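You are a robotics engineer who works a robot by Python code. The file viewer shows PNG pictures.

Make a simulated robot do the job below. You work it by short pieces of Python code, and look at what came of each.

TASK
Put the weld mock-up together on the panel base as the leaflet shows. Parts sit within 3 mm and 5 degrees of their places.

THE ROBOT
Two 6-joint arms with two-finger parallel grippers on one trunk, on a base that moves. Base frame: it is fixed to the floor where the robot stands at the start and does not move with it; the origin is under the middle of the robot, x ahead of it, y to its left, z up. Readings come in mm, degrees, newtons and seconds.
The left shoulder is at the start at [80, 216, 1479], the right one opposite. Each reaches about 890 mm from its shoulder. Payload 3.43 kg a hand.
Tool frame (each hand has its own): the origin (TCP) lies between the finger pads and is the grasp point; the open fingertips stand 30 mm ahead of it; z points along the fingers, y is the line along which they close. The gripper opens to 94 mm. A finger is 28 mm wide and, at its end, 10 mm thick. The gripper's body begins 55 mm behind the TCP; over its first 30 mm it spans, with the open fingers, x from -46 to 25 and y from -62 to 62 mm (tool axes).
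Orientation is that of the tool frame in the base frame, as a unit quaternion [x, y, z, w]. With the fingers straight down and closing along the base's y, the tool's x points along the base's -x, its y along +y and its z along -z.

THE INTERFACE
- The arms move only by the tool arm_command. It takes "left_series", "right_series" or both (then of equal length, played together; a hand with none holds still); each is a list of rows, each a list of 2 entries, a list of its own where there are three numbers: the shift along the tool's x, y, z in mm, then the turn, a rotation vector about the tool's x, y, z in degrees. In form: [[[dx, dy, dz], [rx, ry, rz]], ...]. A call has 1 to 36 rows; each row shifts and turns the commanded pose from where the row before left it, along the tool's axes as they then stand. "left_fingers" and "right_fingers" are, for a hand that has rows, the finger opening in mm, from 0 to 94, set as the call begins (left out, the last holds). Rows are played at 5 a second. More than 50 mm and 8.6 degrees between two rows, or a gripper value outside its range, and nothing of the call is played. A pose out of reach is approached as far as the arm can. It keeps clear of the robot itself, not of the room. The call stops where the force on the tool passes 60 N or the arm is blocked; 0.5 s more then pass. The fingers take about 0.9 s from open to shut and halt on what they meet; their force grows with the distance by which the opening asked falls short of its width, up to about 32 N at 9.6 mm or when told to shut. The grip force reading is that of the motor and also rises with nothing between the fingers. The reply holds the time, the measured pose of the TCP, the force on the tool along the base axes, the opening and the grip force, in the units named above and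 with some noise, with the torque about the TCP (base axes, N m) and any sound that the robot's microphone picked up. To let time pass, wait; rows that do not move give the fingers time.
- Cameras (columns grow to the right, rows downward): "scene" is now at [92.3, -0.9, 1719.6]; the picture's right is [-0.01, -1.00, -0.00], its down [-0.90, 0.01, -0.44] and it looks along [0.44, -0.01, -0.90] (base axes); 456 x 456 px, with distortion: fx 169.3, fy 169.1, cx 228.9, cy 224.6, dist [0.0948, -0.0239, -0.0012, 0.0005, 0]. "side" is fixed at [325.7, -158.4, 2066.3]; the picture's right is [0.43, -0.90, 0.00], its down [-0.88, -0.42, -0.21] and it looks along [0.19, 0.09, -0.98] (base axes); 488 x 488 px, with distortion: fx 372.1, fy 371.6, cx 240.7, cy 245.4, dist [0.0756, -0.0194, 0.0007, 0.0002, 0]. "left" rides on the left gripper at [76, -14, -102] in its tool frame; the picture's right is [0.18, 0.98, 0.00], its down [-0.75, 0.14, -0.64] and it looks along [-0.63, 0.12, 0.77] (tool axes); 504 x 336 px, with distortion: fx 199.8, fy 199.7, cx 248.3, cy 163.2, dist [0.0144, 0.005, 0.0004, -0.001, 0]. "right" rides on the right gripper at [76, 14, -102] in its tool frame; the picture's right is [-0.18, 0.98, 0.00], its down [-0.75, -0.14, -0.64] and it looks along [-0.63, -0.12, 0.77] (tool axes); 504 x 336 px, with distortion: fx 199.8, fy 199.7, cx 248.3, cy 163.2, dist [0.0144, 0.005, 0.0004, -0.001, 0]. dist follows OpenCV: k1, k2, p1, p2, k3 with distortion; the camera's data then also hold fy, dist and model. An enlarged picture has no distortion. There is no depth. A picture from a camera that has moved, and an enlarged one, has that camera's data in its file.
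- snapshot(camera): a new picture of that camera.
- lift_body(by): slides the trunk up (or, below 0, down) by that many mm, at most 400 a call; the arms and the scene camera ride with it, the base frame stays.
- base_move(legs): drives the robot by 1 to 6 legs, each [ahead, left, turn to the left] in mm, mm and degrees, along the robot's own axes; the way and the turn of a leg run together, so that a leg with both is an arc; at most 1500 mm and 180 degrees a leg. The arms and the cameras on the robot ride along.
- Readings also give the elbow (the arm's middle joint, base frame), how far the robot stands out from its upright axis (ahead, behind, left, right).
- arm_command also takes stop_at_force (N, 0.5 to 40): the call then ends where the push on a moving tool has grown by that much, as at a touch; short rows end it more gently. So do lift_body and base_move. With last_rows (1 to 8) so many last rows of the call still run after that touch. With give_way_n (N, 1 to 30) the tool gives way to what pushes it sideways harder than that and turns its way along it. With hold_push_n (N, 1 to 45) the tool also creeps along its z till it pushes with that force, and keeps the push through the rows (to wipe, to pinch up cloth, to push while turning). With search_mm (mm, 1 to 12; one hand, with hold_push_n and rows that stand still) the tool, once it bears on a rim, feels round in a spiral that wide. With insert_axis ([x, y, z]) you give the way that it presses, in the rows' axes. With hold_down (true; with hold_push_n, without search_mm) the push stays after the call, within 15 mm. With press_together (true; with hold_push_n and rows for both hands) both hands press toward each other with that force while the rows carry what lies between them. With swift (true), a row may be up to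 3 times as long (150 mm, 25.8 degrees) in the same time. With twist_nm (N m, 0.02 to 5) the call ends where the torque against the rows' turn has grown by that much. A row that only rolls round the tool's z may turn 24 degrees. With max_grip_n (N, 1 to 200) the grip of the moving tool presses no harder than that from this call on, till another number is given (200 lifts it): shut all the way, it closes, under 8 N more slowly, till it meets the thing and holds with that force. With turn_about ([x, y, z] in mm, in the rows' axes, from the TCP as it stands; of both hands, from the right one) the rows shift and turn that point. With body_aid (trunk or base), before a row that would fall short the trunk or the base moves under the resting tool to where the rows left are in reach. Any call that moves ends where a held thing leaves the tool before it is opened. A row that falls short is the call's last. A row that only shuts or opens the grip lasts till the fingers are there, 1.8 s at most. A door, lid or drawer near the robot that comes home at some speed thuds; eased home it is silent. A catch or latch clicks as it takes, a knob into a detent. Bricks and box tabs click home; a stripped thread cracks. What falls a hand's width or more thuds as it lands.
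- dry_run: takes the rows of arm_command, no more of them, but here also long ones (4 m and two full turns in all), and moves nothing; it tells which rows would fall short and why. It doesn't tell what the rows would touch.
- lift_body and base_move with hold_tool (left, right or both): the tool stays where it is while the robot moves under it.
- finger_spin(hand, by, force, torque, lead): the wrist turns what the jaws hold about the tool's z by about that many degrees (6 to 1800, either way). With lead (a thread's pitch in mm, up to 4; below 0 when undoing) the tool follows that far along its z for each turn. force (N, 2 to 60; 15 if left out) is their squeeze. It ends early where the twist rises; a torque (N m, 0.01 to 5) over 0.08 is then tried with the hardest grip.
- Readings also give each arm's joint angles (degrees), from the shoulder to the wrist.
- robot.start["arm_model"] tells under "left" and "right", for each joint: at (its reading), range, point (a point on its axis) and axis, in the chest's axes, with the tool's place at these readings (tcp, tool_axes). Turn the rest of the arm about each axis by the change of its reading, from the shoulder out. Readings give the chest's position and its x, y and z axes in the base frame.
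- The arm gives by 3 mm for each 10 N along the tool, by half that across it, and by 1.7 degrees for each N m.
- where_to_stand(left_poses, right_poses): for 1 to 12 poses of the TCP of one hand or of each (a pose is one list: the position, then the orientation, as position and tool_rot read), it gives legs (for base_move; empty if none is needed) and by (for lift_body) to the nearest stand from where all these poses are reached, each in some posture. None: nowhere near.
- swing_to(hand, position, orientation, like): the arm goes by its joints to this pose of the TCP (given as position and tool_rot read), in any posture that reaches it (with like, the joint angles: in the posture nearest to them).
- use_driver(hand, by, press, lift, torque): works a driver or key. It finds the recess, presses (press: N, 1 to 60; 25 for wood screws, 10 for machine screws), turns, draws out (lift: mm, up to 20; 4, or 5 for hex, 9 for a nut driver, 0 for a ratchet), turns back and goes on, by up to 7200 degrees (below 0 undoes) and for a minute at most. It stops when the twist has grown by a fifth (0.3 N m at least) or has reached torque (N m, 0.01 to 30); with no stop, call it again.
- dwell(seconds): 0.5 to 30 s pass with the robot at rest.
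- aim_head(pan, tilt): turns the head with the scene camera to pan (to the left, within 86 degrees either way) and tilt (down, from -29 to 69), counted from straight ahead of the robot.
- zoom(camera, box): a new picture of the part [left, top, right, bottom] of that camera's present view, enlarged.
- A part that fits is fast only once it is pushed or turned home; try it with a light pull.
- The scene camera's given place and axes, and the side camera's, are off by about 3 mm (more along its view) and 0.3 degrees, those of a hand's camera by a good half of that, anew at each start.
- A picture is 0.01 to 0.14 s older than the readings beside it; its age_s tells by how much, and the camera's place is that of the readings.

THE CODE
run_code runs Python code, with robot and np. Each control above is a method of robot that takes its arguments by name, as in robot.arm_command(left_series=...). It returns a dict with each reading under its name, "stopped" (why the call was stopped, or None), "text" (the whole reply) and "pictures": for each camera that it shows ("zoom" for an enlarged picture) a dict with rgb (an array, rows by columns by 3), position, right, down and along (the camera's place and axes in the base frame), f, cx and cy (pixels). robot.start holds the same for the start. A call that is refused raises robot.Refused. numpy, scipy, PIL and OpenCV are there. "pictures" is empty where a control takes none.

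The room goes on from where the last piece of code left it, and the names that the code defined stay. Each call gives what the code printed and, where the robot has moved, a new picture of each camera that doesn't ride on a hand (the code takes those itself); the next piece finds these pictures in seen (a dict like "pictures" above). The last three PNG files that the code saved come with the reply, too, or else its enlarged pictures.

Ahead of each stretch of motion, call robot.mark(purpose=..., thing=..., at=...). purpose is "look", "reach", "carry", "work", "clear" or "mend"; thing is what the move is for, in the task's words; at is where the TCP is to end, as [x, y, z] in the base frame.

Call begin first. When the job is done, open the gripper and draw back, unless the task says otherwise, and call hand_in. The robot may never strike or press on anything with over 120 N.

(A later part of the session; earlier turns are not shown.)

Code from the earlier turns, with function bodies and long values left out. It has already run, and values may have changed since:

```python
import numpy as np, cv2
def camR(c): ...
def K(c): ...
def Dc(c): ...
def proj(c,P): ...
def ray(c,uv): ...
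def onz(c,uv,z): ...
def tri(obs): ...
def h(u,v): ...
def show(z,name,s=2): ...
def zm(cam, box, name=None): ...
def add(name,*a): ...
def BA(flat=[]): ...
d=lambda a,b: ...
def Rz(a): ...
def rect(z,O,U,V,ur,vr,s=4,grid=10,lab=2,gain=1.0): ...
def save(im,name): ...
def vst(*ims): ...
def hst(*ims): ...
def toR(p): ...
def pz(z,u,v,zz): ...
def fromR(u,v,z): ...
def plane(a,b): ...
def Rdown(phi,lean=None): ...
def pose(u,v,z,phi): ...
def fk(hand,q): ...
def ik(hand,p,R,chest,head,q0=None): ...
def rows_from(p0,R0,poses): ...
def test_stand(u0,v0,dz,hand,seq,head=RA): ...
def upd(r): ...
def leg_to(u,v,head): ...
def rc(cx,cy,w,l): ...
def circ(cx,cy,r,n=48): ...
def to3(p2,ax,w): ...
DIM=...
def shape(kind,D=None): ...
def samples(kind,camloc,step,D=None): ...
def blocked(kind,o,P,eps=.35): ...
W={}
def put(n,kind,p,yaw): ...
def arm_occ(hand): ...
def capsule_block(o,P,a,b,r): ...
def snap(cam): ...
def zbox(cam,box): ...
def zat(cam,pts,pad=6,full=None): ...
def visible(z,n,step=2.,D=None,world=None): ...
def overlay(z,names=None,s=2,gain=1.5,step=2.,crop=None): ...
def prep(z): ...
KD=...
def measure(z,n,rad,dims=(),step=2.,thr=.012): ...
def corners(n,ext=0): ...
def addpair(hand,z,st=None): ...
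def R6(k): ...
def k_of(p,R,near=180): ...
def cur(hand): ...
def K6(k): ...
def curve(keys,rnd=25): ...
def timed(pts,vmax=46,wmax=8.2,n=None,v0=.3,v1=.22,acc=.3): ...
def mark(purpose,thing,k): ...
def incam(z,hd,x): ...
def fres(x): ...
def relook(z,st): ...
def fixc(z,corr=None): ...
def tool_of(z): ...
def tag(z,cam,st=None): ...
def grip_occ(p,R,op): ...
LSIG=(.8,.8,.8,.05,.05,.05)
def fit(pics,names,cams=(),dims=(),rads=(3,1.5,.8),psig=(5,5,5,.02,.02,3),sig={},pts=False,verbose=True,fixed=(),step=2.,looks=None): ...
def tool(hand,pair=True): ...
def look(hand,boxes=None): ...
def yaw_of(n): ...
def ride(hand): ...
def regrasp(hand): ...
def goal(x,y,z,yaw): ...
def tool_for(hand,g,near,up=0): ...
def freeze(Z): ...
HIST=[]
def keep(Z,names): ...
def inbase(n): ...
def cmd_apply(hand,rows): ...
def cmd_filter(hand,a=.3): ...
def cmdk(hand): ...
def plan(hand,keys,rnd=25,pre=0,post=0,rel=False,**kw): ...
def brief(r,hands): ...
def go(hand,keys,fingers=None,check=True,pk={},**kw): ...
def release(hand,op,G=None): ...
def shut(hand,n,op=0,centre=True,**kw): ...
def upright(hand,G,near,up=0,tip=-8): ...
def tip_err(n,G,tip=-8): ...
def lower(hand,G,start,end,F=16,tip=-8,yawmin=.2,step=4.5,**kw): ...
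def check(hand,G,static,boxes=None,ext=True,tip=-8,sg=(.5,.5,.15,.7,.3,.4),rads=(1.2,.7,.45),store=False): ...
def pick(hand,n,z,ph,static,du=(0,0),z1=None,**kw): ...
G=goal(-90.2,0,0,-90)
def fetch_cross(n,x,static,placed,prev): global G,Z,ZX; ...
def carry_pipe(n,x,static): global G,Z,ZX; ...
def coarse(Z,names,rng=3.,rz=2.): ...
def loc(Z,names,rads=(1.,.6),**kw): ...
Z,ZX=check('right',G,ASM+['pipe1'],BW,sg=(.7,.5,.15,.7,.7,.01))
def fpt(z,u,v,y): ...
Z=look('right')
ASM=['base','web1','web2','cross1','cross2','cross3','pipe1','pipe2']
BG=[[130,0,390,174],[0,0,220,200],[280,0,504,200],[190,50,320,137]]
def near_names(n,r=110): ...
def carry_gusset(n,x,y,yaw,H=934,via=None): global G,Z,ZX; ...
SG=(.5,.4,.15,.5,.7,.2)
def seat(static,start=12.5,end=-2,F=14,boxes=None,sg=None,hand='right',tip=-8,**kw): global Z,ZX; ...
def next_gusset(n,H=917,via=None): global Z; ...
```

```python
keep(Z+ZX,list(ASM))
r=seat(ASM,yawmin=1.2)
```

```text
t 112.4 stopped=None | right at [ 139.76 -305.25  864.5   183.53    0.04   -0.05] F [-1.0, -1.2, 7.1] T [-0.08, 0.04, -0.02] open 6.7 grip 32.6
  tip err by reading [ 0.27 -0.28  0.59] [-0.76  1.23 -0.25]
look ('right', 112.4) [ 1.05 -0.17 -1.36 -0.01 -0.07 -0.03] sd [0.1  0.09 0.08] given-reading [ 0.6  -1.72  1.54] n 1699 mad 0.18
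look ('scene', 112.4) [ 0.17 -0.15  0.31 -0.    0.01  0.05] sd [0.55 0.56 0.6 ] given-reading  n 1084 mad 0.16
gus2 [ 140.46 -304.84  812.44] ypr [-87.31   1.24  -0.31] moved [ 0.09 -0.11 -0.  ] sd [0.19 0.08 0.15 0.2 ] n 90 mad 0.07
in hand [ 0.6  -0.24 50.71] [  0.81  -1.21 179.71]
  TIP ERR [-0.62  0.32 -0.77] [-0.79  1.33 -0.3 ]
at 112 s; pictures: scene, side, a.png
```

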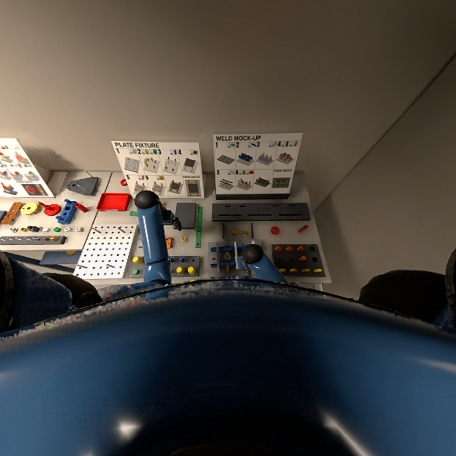

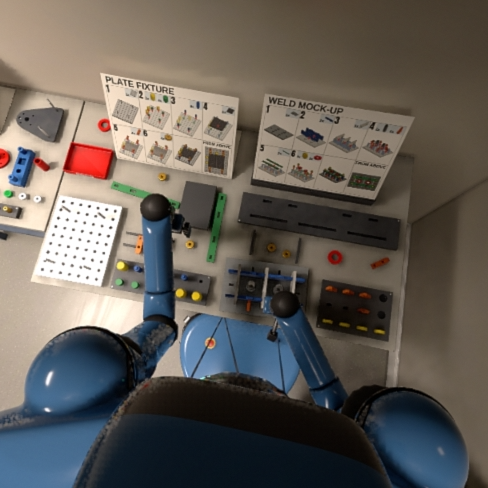

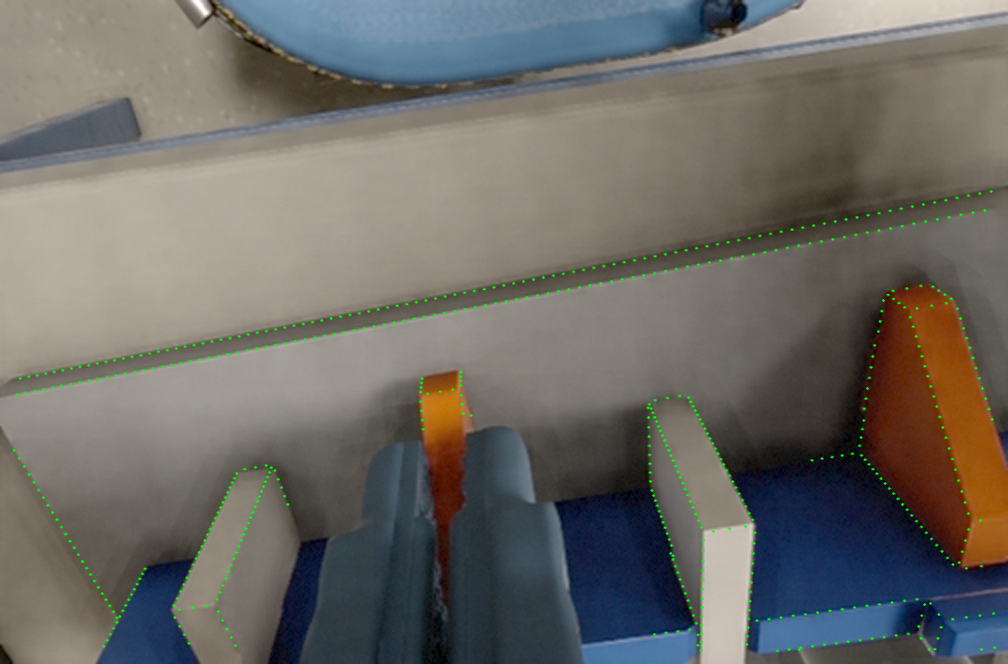

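```python
next_gusset('gus3',H=910); carry_gusset('gus3',111.5,0,0,H=905)
```

```text
t 113.6 stopped=None | right at [ 139.67 -304.81  864.2   183.54    0.13   -0.06] F [-0.1, 0.2, -0.6] T [0.01, 0.0, -0.02] open 27.8 grip 0.1
t 117.1 stopped=None | right at [ 417.74 -256.58  889.6   270.75    0.24   -0.23] F [0.4, -0.2, -0.7] T [0.01, 0.01, -0.03] open 27.8 grip 0.0
  dev [-0.75  0.62 -0.4 ] [-0.23 -0.24 -0.03]
look ('right', 117.1) [-0.22  0.12  0.62  0.01  0.02  0.01] sd [0.14 0.15 0.13] given-reading [-1.08  0.01 -1.27] n 648 mad 0.22
gus3 [ 419.37 -257.19  815.64] ypr [ 0.18 -0.13 -0.05] moved [-0.12  0.01  0.04] sd [0.08 0.16 0.19 0.19] n 225 mad 0.10
t 118.1 stopped=None | right at [ 417.32 -256.99  865.6   270.12   -0.11    0.34] F [0.2, 0.1, -0.2] T [0.0, 0.01, 0.01] open 27.8 grip 0.1
  dev [-1.69  0.38 -0.86] [ 0.16 -0.05 -0.07]
look ('right', 118.1) [ 0.4  -1.12  0.37  0.02  0.    0.08] sd [0.12 0.13 0.11] given-reading [-0.41 -3.14  2.03] n 658 mad 0.24
gus3 [ 419.24 -257.13  815.65] ypr [-0.16 -0.15 -0.01] moved [-0.13  0.06  0.01] sd [0.07 0.13 0.1  0.15] n 234 mad 0.08
t 118.8 stopped=None | right at [ 417.34 -256.89  865.8   270.12   -0.11    0.3 ] F [-0.6, 0.3, 0.8] T [-0.04, 0.02, 0.01] open 7.0 grip 32.2
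  before grip [ 0.86  0.54 50.32] [  0.36   0.29 179.65]
t 121.3 stopped=None | right at [ 203.84 -240.5   878.8   273.42    0.04    0.13] F [-0.5, -0.1, -0.4] T [0.01, -0.02, -0.03] open 6.8 grip 32.3
  dev [-1.03 -0.75  0.38] [ 0.14 -0.03 -0.06]
look ('right', 121.3) [ 0.63 -1.42 -0.36  0.04  0.09  0.02] sd [0.1  0.11 0.1 ] given-reading [-0.12 -1.97  0.39] n 1503 mad 0.28
look ('scene', 121.3) [ 0.06 -0.2  -0.12  0.01  0.    0.02] sd [0.54 0.55 0.41] given-reading  n 1868 mad 0.16
gus3 [ 206.43 -240.34  828.12] ypr [ 3.49  0.29 -0.35] moved [ 0.23 -0.18  0.  ] sd [0.07 0.1  0.15 0.33] n 118 mad 0.07
in hand [ 1.07  0.19 50.32] [ -0.04  -0.27 179.58]
  TIP ERR [ 3.59 -0.75 15.01] [ 0.01  0.28 -0.26]
at 121 s; pictures: scene, side, a.png
```

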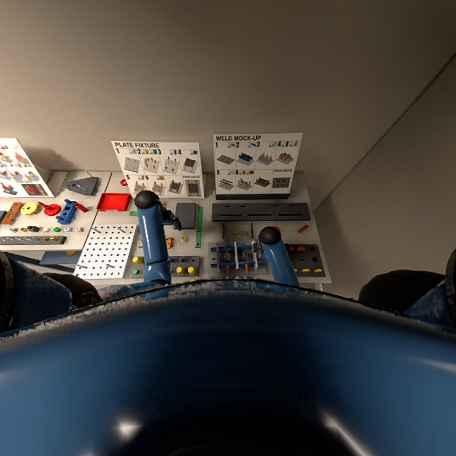

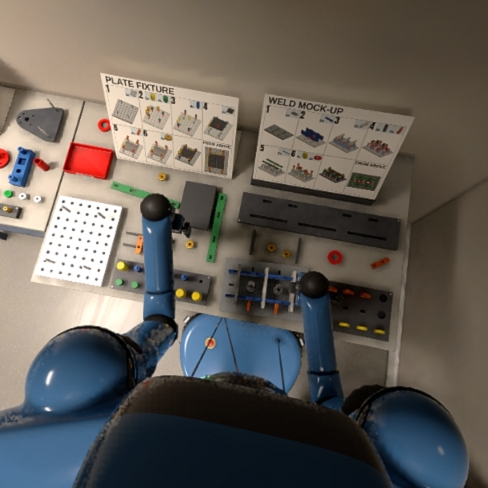

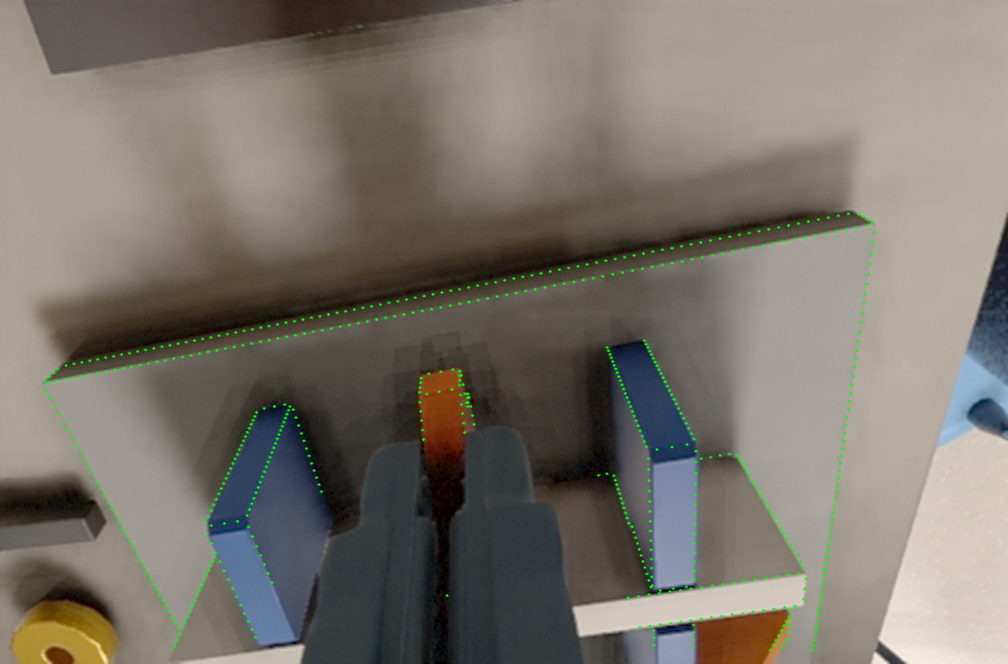

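```python
_shape0=shape
DIM.update(bT=12.,wch=1.5); KD['base']=['holeR','bT']; KD['web']=KD['web']+['wch']
def shape(kind,D=None):
    D=D or DIM; sw=D['sw']
    if kind=='base': L,ax,lo,hi=_shape0(kind,D)[0]; return [(L,ax,-D['bT'],hi)]
    if kind=='web':
        H=D['webH']; t=8; c=D['wch']; P=[(-125,0)]
        for a in(-45,45): P+=[(a-15,0),(a-15,-t),(a+15,-t),(a+15,0)]
        P+=[(125,0),(125,H-c),(125-c,H)]
        for a in(90,45,0,-45,-90):
            w=D['ttw']/2; s=sw/2
            P+= [(a+w,H),(a+w,H+D['ttab']-1.2),(a-w,H+D['ttab']-1.2),(a-w,H)] if abs(a)==45 else [(a+s+c,H),(a+s,H-c),(a+s,H/2),(a-s,H/2),(a-s,H-c),(a-s-c,H)]
        return [([np.array(P+[(-125+c,H),(-125,H-c)],float)],'y',-4,4)]
    return _shape0(kind,D)
keep(Z+ZX,list(ASM))
HB=[z for z in HIST if z['t']>85 and 'web1' in z['names']]
for z in HB:
    for n in z['names']:
        if n in ASM and np.linalg.norm(z['world'][n]['p']-W[n]['p'])<3: z['world'][n]=W[n]
MS=fit(HB,None,fixed=['base'],rads=(1.,.6),looks=LSIG,psig=(.4,.4,.5,1,.15,.3),sig={'pipe1':(.3,.3,1,.3,.3,.01),'pipe2':(.3,.3,1,.3,.3,.01)},dims=['bT','wch','webH','ttab','gToe','gH'],verbose=False,step=3)
for n in ASM[1:]: print(n,inbase(n))
print({k:round(float(DIM[k]),2) for k in ['bT','wch','webH','ttab','gToe','gH']})
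Z,ZX=check('right',G,ASM,BG,sg=SG)
r=seat(ASM,yawmin=1.2)
```

```text
web1 (array([ 0.3 , 40.08,  0.52]), array([-0.15, -0.16,  0.23]))
web2 (array([  0.34, -39.78,   0.2 ]), array([-0.13, -0.07,  0.4 ]))
cross1 (array([-90.34,   0.12,  -0.04]), array([-89.99,  -0.03,  -0.31]))
cross2 (array([-0.28,  0.34,  0.24]), array([-89.99,   0.1 ,  -0.55]))
cross3 (array([89.6 ,  0.01,  0.44]), array([-89.96,   0.07,  -0.82]))
pipe1 (array([-44.75,   0.66,   1.65]), array([-90.  ,   0.2 ,   0.24]))
pipe2 (array([44.94,  0.43,  1.68]), array([-90.  ,   0.1 ,   0.11]))
gus1 (array([-45.4 , -61.78,   0.18]), array([-90.  ,   0.06,  -0.06]))
gus2 (array([ 44.94, -61.59,   0.18]), array([-90.1 ,   0.02,   0.07]))
{'bT': 11.75, 'wch': 1.99, 'webH': 49.56, 'ttab': 7.5, 'gToe': 9.88, 'gH': 43.74}
look ('right', 121.3) [ 0.33 -1.43 -0.05  0.04  0.03  0.03] sd [0.1  0.11 0.08] given-reading [-0.12 -1.97  0.39] n 1525 mad 0.14
look ('scene', 121.3) [ 0.06 -0.    0.21  0.01  0.01 -0.  ] sd [0.54 0.55 0.41] given-reading  n 1923 mad 0.14
gus3 [ 206.38 -240.49  828.44] ypr [ 3.5   0.28 -0.37] moved [0.   0.08 0.01] sd [0.05 0.1  0.15 0.18] n 119 mad 0.07
in hand [ 1.08  0.11 50.31] [ -0.04  -0.27 179.51]
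  TIP ERR [ 3.52 -0.9  15.34] [ 0.02  0.27 -0.28]
t 122.7 stopped=None | right at [ 201.19 -240.72  865.2   273.47    0.01    0.09] F [-0.3, -1.9, 7.7] T [0.03, 0.07, 0.03] open 6.8 grip 32.6
  tip err by reading [-0.57 -0.83  1.79] [ 0.03  0.25 -0.32]
look ('right', 122.7) [ 1.17 -0.44 -1.16  0.07  0.02  0.02] sd [0.09 0.1  0.07] given-reading [ 0.02 -1.76 -0.69] n 1398 mad 0.14
look ('scene', 122.7) [ 0.13 -0.04  0.2   0.01  0.01 -0.  ] sd [0.54 0.55 0.41] given-reading  n 1866 mad 0.15
gus3 [ 202.72 -239.6   813.74] ypr [ 3.51  0.5  -0.28] moved [-0.22  0.08  0.  ] sd [0.07 0.11 0.15 0.19] n 94 mad 0.07
in hand [ 0.86  0.01 50.3 ] [ -0.02  -0.44 179.63]
  TIP ERR [-0.1   0.25  0.64] [ 0.03  0.49 -0.19]
at 123 s; pictures: scene, side, a.png
```

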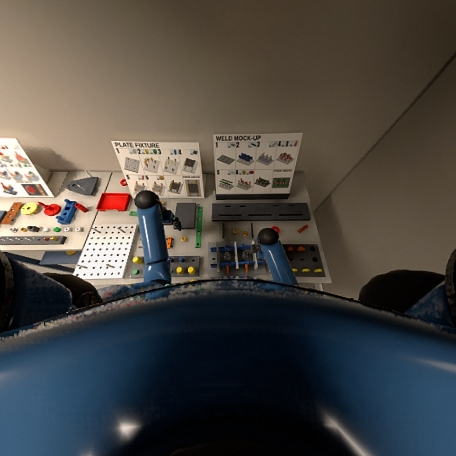

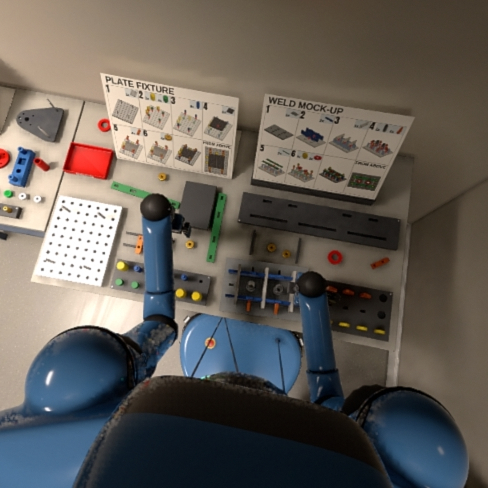

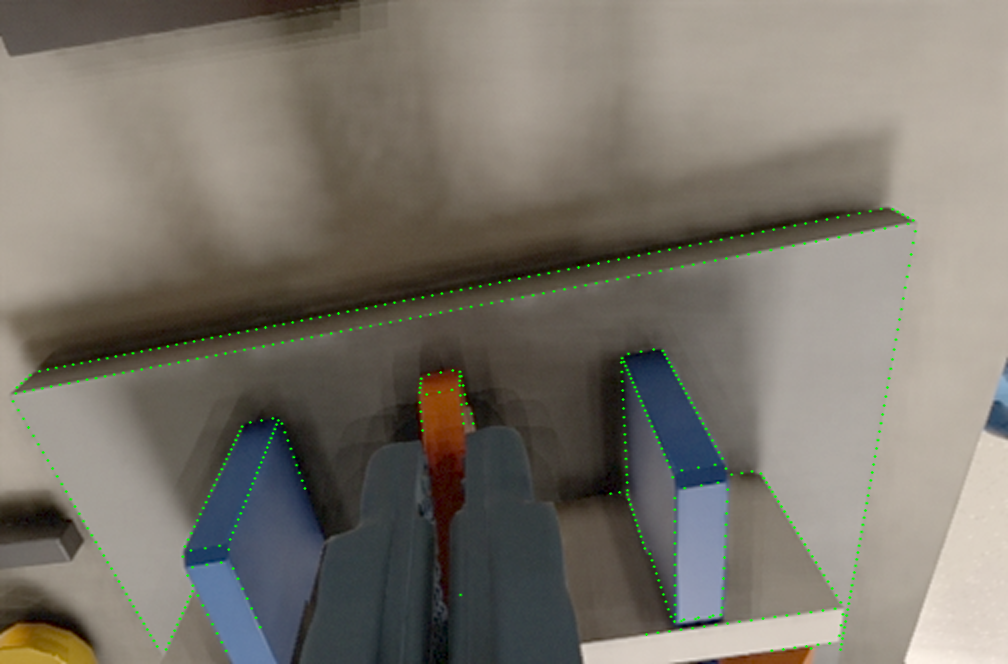

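```python
next_gusset('gus4',H=905); carry_gusset('gus4',45,61.5,90)
```

```text
t 124.3 stopped=None | right at [ 201.15 -240.5   865.    273.45    0.04    0.1 ] F [-0.3, -0.5, -0.1] T [-0.03, 0.0, 0.01] open 27.9 grip 0.1
t 125.9 stopped=None | right at [ 311.29 -207.35  890.1   270.47    0.05    0.04] F [0.4, 0.4, 0.3] T [-0.02, -0.02, 0.0] open 27.9 grip 0.0
  dev [ 2.84 -0.03  0.1 ] [ 0.04 -0.05  0.23]
look ('right', 125.9) [-0.36  0.18 -0.65  0.02  0.06 -0.05] sd [0.12 0.13 0.13] given-reading [-2.12 -1.29  1.85] n 868 mad 0.17
gus4 [ 309.29 -207.28  815.36] ypr [-0.01 -0.05  0.07] moved [-0.16  0.04 -0.05] sd [0.08 0.17 0.19 0.19] n 231 mad 0.14
t 126.8 stopped=None | right at [ 307.25 -207.71  866.    269.9     0.09   -0.09] F [-0.1, 0.9, -0.3] T [0.01, -0.03, -0.02] open 27.9 grip 0.1
  dev [ 0.69 -0.77 -1.38] [-0.11 -0.09  0.01]
look ('right', 126.8) [ 0.51  0.94  0.97 -0.    0.03  0.01] sd [0.1  0.1  0.11] given-reading [-0.16 -1.07  2.76] n 811 mad 0.14
gus4 [ 309.26 -207.25  815.34] ypr [-0.12 -0.06  0.1 ] moved [-0.02  0.03 -0.01] sd [0.07 0.12 0.1  0.15] n 239 mad 0.11
t 127.8 stopped=None | right at [ 307.28 -207.62  865.9   269.89    0.1    -0.06] F [-0.2, -0.7, -0.1] T [0.03, -0.03, -0.02] open 6.7 grip 31.4
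  before grip [ 2.71  0.16 51.64] [   0.03   -0.03 -179.78]
t 131.8 stopped=None | right at [ 131.21 -181.86  880.8   363.53   -0.01    0.07] F [-0.1, 0.0, -1.0] T [0.01, -0.01, 0.02] open 6.7 grip 31.9
  dev [-1.43  0.38  1.15] [-0.02  0.07  0.04]
look ('right', 131.8) [-0.05 -0.76  0.38  0.03  0.05 -0.1 ] sd [0.1  0.09 0.08] given-reading [-0.65 -2.8   1.94] n 1867 mad 0.15
look ('scene', 131.8) [ 0.19 -0.09 -0.16  0.02  0.01 -0.  ] sd [0.55 0.55 0.41] given-reading  n 1653 mad 0.15
gus4 [ 131.36 -179.46  829.57] ypr [93.12 -1.04 -0.26] moved [-0.31 -0.01  0.03] sd [0.1  0.07 0.15 0.34] n 120 mad 0.10
in hand [ 2.72 -0.31 51.61] [  0.31   1.09 179.63]
  TIP ERR [ 3.27  1.08 16.55] [-0.36 -1.13 -0.27]
at 132 s; pictures: scene, side, a.png
```

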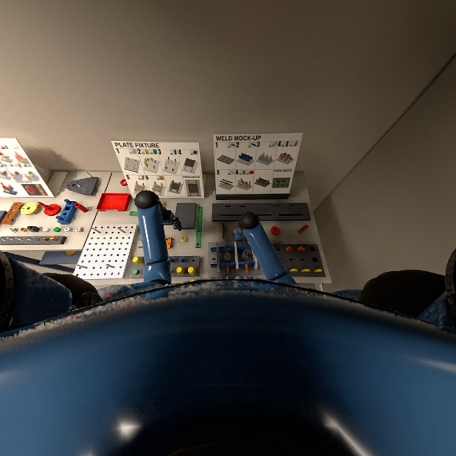

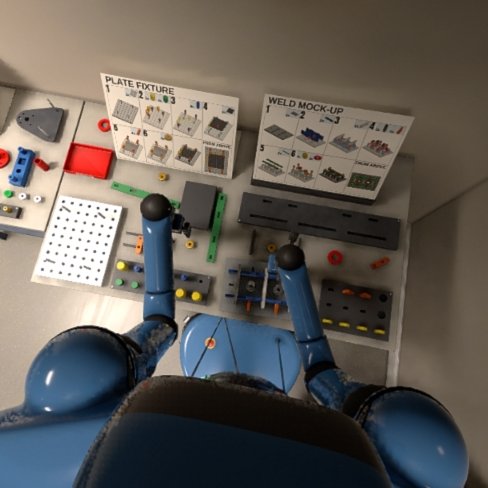

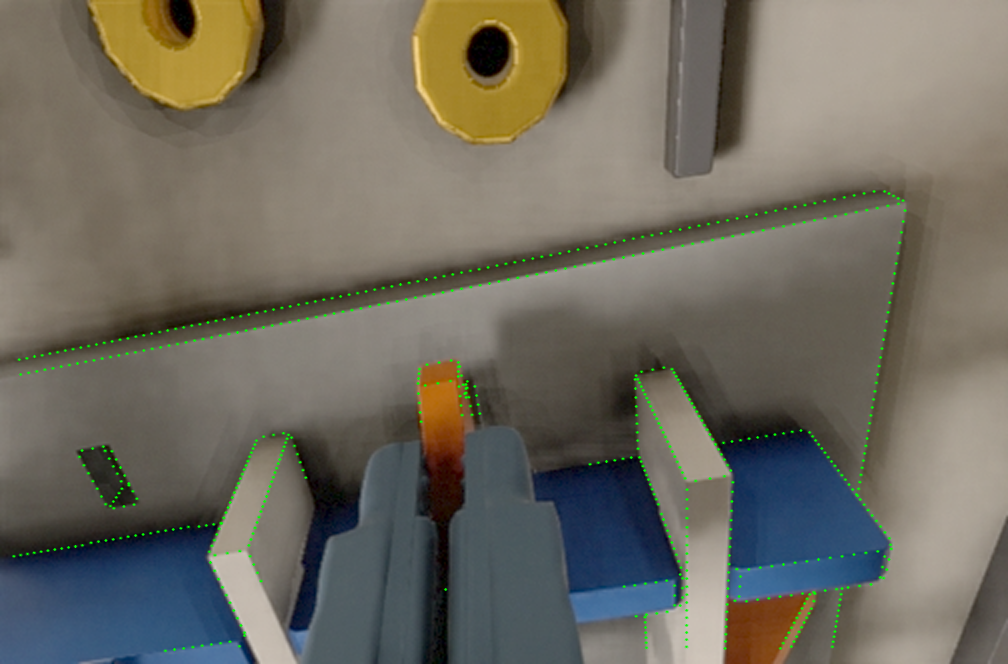

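```python
keep(Z+ZX,list(ASM))
G0=G; G=(G0[0]+.25*G0[1][:,0],G0[1])
r=seat(ASM,yawmin=1.2); G=G0
```

```text
t 133.4 stopped=None | right at [ 132.6  -184.    864.4   363.44    0.24    0.11] F [-0.5, -0.5, 8.3] T [-0.03, -0.05, -0.02] open 6.7 grip 31.9
  tip err by reading [ 1.42  0.52 -0.21] [-0.34 -1.43 -0.27]
look ('right', 133.4) [-0.8  -0.78  0.26 -0.04  0.06 -0.09] sd [0.09 0.08 0.08] given-reading [-0.46 -1.98  1.8 ] n 1551 mad 0.16
look ('scene', 133.4) [ 0.15 -0.1   0.12  0.01  0.02 -0.  ] sd [0.55 0.55 0.42] given-reading  n 1571 mad 0.15
gus4 [ 132.74 -182.19  813.01] ypr [93.02 -0.86 -0.96] moved [ 0.15 -0.06 -0.05] sd [0.1  0.07 0.15 0.19] n 103 mad 0.13
in hand [ 2.65 -0.16 51.66] [  0.34   0.69 178.95]
  TIP ERR [ 0.21 -0.24 -0.01] [-0.46 -0.95 -0.97]
at 133 s; pictures: scene, side, a.png
```

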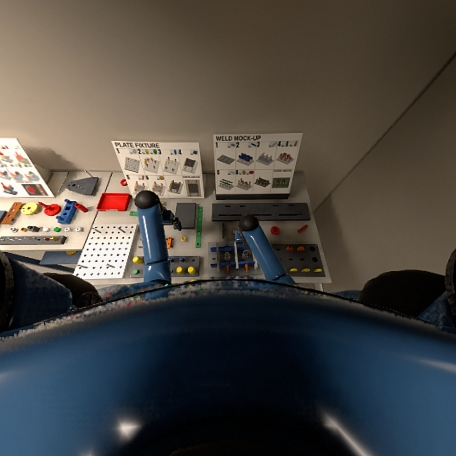

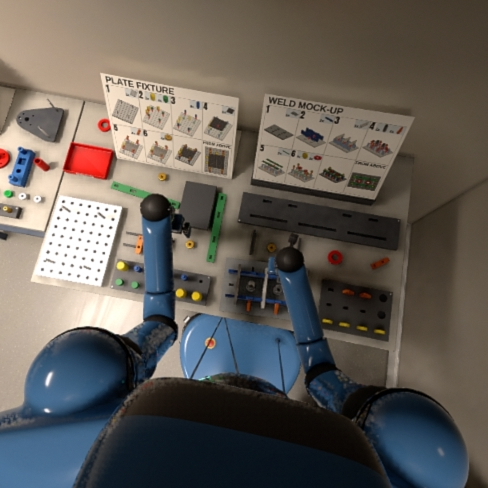

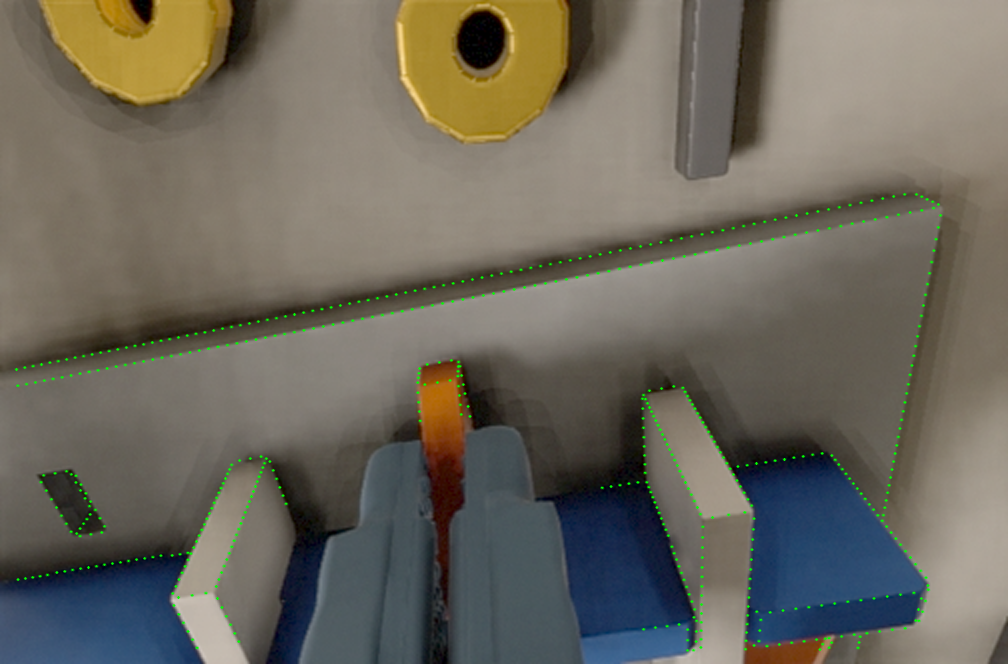

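```python
def carry_gusset(n,x,y,yaw,H=934,via=None):
    global G,Z,ZX
    pick('right',n,866.8,270+yaw_of(n),near_names(n),du=(-.2,0))
    G=goal(x,y,0,yaw); ph=273.5+yaw if yaw!=180 else 93.5; out=toR(G[0]+G[1][:,0])-toR(G[0])
    kh=upright('right',G,ph,up=15); kh[:3]+=3*out; k0=cmdk('right')
    mark('carry','gusset',upright('right',G,ph))
    up=k0.copy(); up[2]=H; mid=kh.copy(); mid[2]=H; mid[:3]+=10*out
    keys=[up]+([K6([*via,H,(k0[3]+ph)/2])] if via else [])+[mid,kh]
    go('right',keys,pk=dict(rnd=[20]+([40] if via else [])+[12],v0=.15,acc=.25))
    Z,ZX=check('right',G,ASM,BG,sg=(.5,.4,.15,.5,.5,.3))
    save(overlay(Z[0],gain=1.8),'a.png')
next_gusset('gus5',H=912); carry_gusset('gus5',-45,61.5,90,H=938)
```

```text
t 135.1 stopped=None | right at [ 132.63 -183.49  864.2   363.42   -0.12    0.14] F [0.1, -1.0, -0.1] T [0.03, 0.04, 0.01] open 27.7 grip 0.1
t 138.6 stopped=None | right at [ 363.45 -207.86  889.9   269.97   -0.18   -0.02] F [0.0, 0.2, -0.1] T [0.01, 0.02, -0.01] open 27.7 grip 0.1
  dev [-0.06 -0.64 -0.1 ] [-0.02  0.18 -0.25]
look ('right', 138.6) [ 0.64 -0.6   0.44  0.06 -0.    0.06] sd [0.12 0.12 0.12] given-reading [-0.36 -1.37  1.23] n 686 mad 0.15
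gus5 [ 364.42 -207.14  815.41] ypr [-0.03 -0.06  0.14] moved [-0.09  0.08 -0.03] sd [0.08 0.16 0.19 0.19] n 230 mad 0.12
t 139.5 stopped=None | right at [ 365.5  -206.03  866.4   270.01    0.25   -0.04] F [-0.8, 0.0, -0.2] T [0.01, 0.01, -0.03] open 27.7 grip 0.0
  dev [ 1.91  1.12 -0.03] [-0.04 -0.06 -0.08]
look ('right', 139.5) [-0.09  0.69  0.48  0.02  0.01  0.01] sd [0.11 0.13 0.12] given-reading [-0.95 -0.62  2.07] n 588 mad 0.13
gus5 [ 364.38 -207.1   815.41] ypr [-0.2  -0.08  0.11] moved [-0.04  0.03 -0.01] sd [0.07 0.12 0.1  0.15] n 235 mad 0.08
t 140.5 stopped=None | right at [ 364.15 -206.8   865.8   270.12    0.33   -0.06] F [0.9, 0.6, -0.3] T [-0.02, 0.0, -0.01] open 6.8 grip 31.8
  before grip [-0.64  1.12 51.47] [   0.22   -0.15 -179.84]
t 144.6 stopped=None | right at [  40.49 -185.66  879.6   363.41    0.1    -0.  ] F [0.9, 0.1, 0.7] T [-0.03, -0.01, 0.0] open 6.8 grip 31.9
  dev [-2.11 -1.31  0.09] [ 0.1   0.   -0.07]
look ('right', 144.6) [ 1.08 -0.2   0.02 -0.01  0.06  0.01] sd [0.11 0.09 0.09] given-reading [ 0.46 -0.9   0.37] n 2021 mad 0.22
look ('scene', 144.6) [0.11 0.11 0.14 0.01 0.01 0.  ] sd [0.57 0.56 0.58] given-reading  n 952 mad 0.15
gus5 [  40.89 -185.34  828.17] ypr [93.31  0.3  -0.09] moved [-0.11 -0.08  0.03] sd [0.1  0.06 0.15 0.24] n 102 mad 0.07
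in hand [-0.71 -0.11 51.44] [  0.11  -0.34 179.9 ]
  TIP ERR [ 2.7   1.76 15.14] [-0.17  0.21 -0.1 ]
at 145 s; pictures: scene, side, a.png
```

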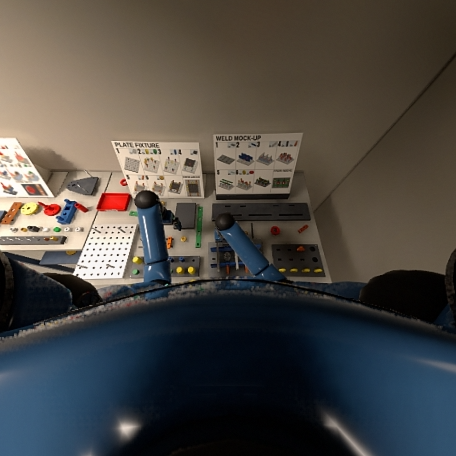

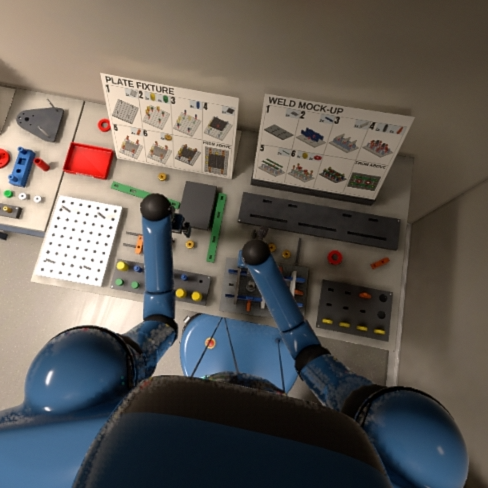

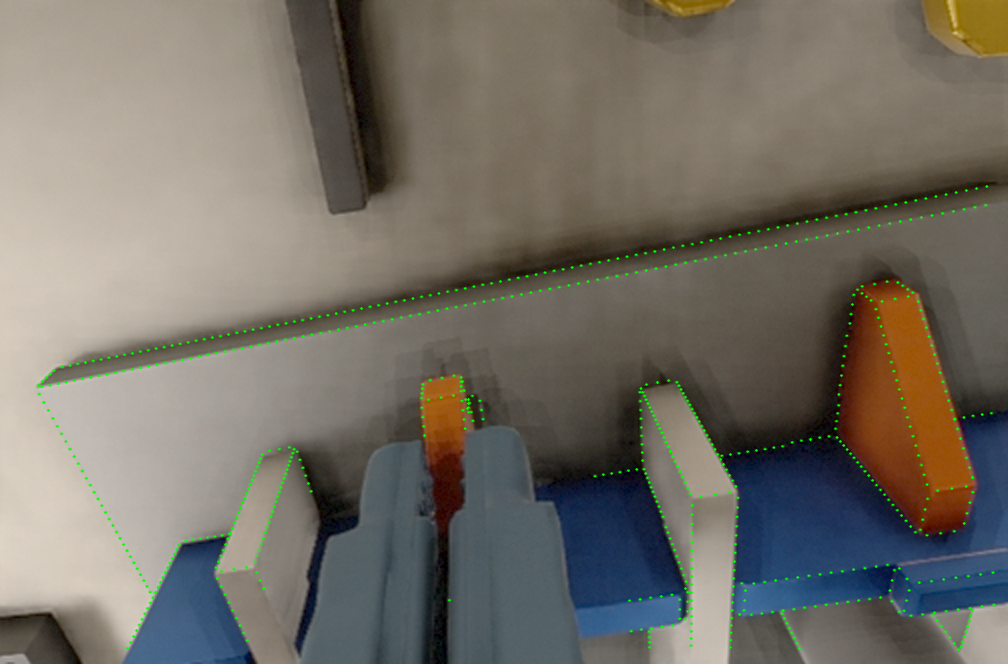

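```python
keep(Z+ZX,list(ASM))
r=seat(ASM,yawmin=1.2)
```

```text
t 145.8 stopped=None | right at [  43.46 -187.7   864.2   363.52    0.08    0.16] F [-2.0, 1.4, 5.7] T [0.03, 0.03, -0.02] open 6.8 grip 31.8
  tip err by reading [-0.41 -0.39 -0.28] [-0.07  0.17  0.05]
look ('right', 145.8) [ 0.08  0.14  0.34 -0.02  0.04 -0.1 ] sd [0.1  0.09 0.08] given-reading [-0.35 -1.58  1.23] n 1718 mad 0.20
look ('scene', 145.8) [0.05 0.15 0.26 0.   0.01 0.  ] sd [0.56 0.56 0.57] given-reading  n 903 mad 0.16
gus5 [  43.03 -188.4   813.09] ypr [93.33  0.49 -0.23] moved [-0.11 -0.12 -0.01] sd [0.11 0.07 0.15 0.19] n 87 mad 0.11
in hand [-0.82 -0.23 51.45] [  0.1   -0.52 179.63]
  TIP ERR [-0.48 -0.22  0.05] [-0.15  0.4  -0.24]
at 146 s; pictures: scene, side, a.png
```

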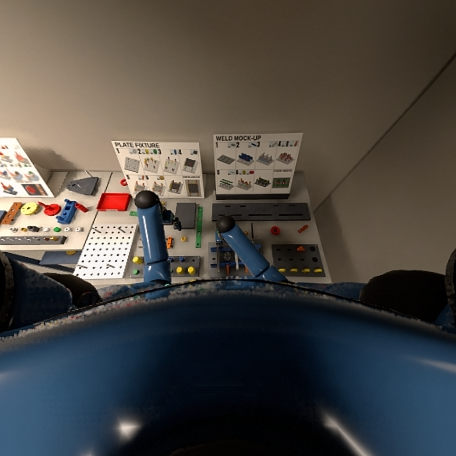

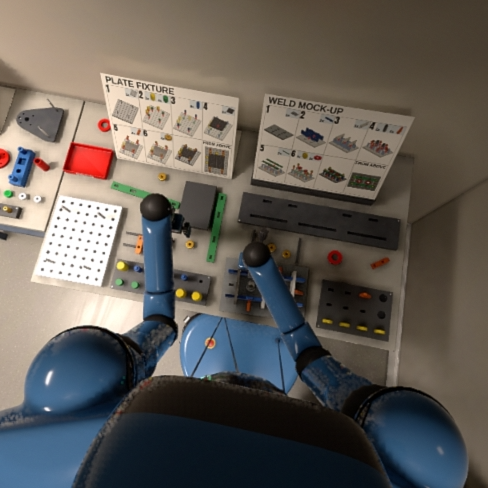

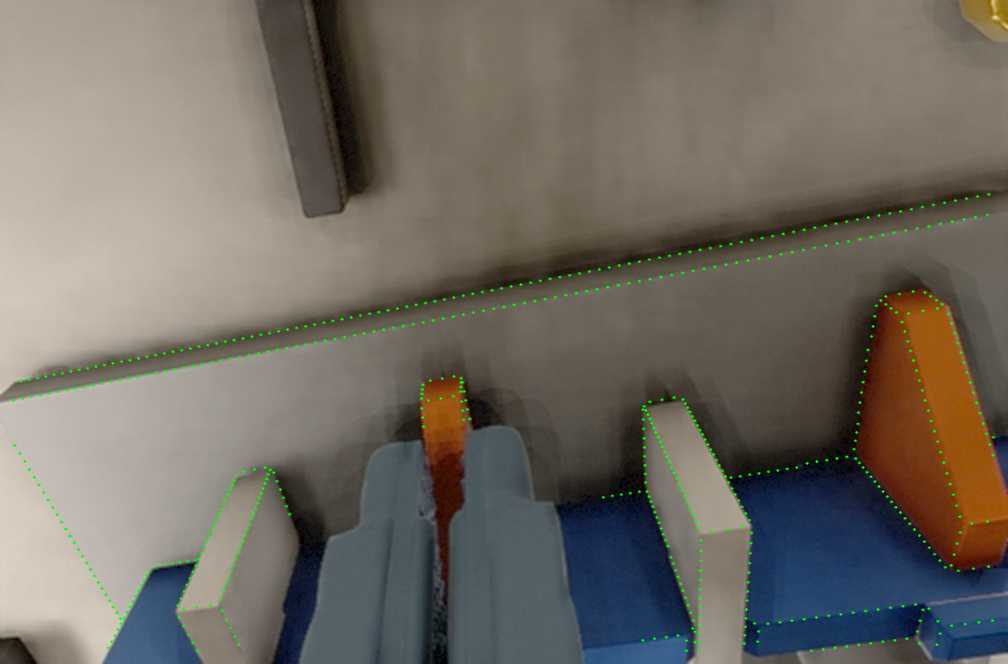

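```python
next_gusset('gus6',H=914); carry_gusset('gus6',-111.5,0,180,H=952)
```

```text
t 147.4 stopped=None | right at [  43.46 -187.7   863.9   363.51    0.15    0.17] F [-0.3, 0.4, 0.6] T [0.0, -0.01, 0.01] open 27.7 grip 0.1
t 151.0 stopped=None | right at [ 417.08 -207.2   889.8   270.24   -0.13    0.16] F [-0.3, -0.7, -0.1] T [-0.02, -0.03, 0.01] open 27.7 grip 0.0
  dev [-1.57 -0.14 -0.2 ] [ 0.15  0.14 -0.06]
look ('right', 151.0) [ 1.64 -0.27 -0.79 -0.   -0.02  0.02] sd [0.15 0.16 0.14] given-reading [ 1.39 -2.5   1.12] n 377 mad 0.20
gus6 [ 419.6  -207.02  815.18] ypr [-0.14  0.02  0.16] moved [-0.05  0.04 -0.11] sd [0.08 0.15 0.19 0.2 ] n 215 mad 0.15
t 152.1 stopped=None | right at [ 419.46 -207.95  868.1   269.83    0.01    0.16] F [-0.7, -0.7, -0.8] T [-0.01, 0.03, -0.02] open 27.7 grip 0.0
  dev [-0.38  0.54  0.37] [ 0.28  0.08 -0.06]
look ('right', 152.1) [ 0.02 -0.46 -0.94 -0.    0.01 -0.01] sd [0.13 0.15 0.13] given-reading [-0.57 -3.1   0.83] n 360 mad 0.14
gus6 [ 419.5  -206.96  815.17] ypr [-0.28  0.01  0.27] moved [-0.1   0.06 -0.01] sd [0.07 0.13 0.1  0.16] n 237 mad 0.10
t 153.0 stopped=None | right at [ 420.6  -207.95  868.5   269.87   -0.03    0.12] F [-0.2, 0.2, 0.1] T [-0.04, 0.03, -0.04] open 6.9 grip 32.1
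  before grip [-0.43 -0.95 51.99] [   0.1    -0.02 -179.88]
t 159.1 stopped=None | right at [ -22.86 -253.08  880.1    93.67   -0.01    0.12] F [1.0, -0.6, -0.3] T [0.0, 0.01, 0.02] open 6.9 grip 31.4
  dev [ 0.38  0.55 -0.04] [-0.12 -0.01  0.19]
look ('right', 159.1) [ 0.1  -0.29 -0.53 -0.05  0.02 -0.06] sd [0.1  0.11 0.09] given-reading [-0.7  -0.84  0.64] n 1521 mad 0.16
look ('scene', 159.1) [-0.13  0.17  0.09  0.02  0.   -0.04] sd [0.56 0.58 0.38] given-reading  n 608 mad 0.20
gus6 [ -21.95 -253.29  827.56] ypr [-176.48    0.23    0.32] moved [ 0.14 -0.11 -0.02] sd [0.07 0.1  0.15 0.26] n 93 mad 0.09
in hand [-0.56 -0.12 52.01] [   0.08   -0.18 -179.83]
  TIP ERR [ 2.09 -0.2  14.41] [0.04 0.24 0.23]
at 159 s; pictures: scene, side, a.png
```

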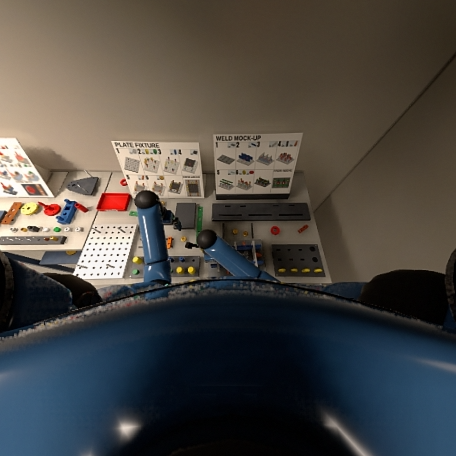

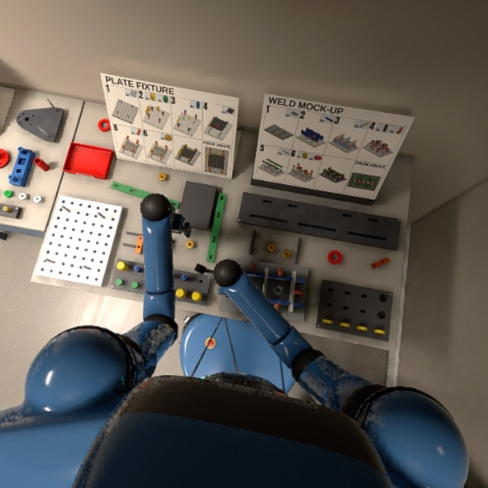

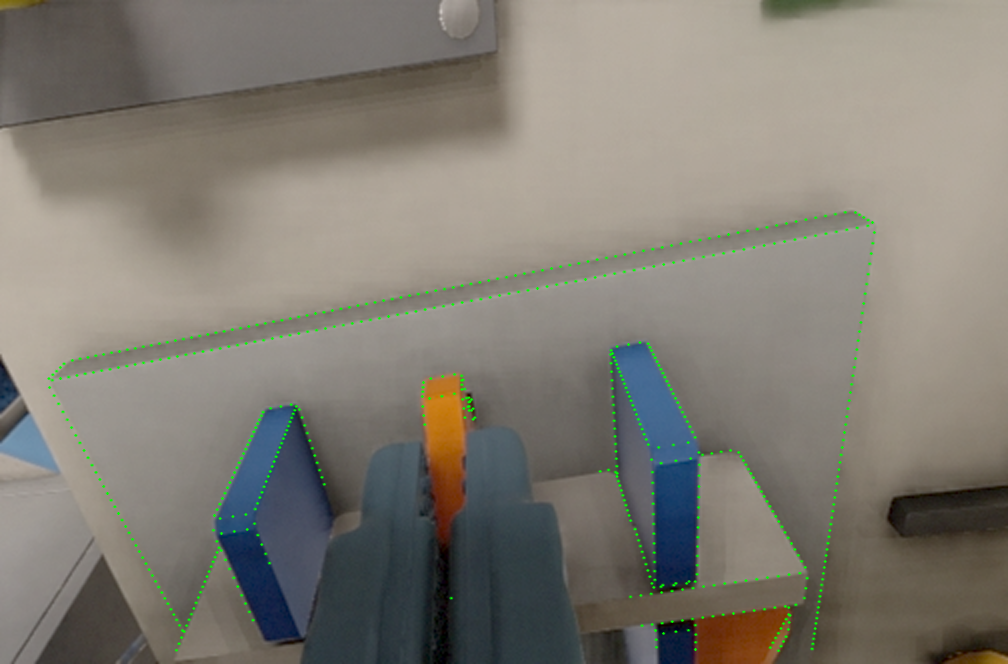

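```python
keep(Z+ZX,list(ASM))
r=seat(ASM,yawmin=1.2)
fd=snap('side'); fs=snap('scene')
G1=zat('side',corners('fl1'),full=fd); G2=zat('scene',corners('fl1'),full=fs)
save(hst(overlay(G1,['fl1','fl2']),overlay(G2,['fl1','fl2'])),'b.png')
```

```text
t 160.5 stopped=None | right at [ -19.95 -253.04  866.8    93.57    0.     -0.  ] F [1.3, -1.5, 6.9] T [0.0, -0.03, -0.03] open 6.9 grip 32.1
  tip err by reading [-0.47 -0.25  1.64] [0.01 0.19 0.08]
look ('right', 160.5) [-0.38  0.48 -0.54 -0.06  0.02  0.01] sd [0.1  0.1  0.09] given-reading [-1.42  0.13  1.29] n 1394 mad 0.16
look ('scene', 160.5) [-0.18  0.1   0.3   0.03  0.01 -0.06] sd [0.56 0.58 0.4 ] given-reading  n 604 mad 0.20
gus6 [ -19.69 -253.22  814.23] ypr [-176.5     1.48   -0.1 ] moved [ 0.23  0.18 -0.03] sd [0.07 0.1  0.15 0.19] n 93 mad 0.07
in hand [-0.79  0.05 52.04] [  0.08  -1.43 179.86]
  TIP ERR [-0.35 -0.21  1.08] [ 0.02  1.49 -0.19]
at 160 s; pictures: scene, side, a.png, b.png
```

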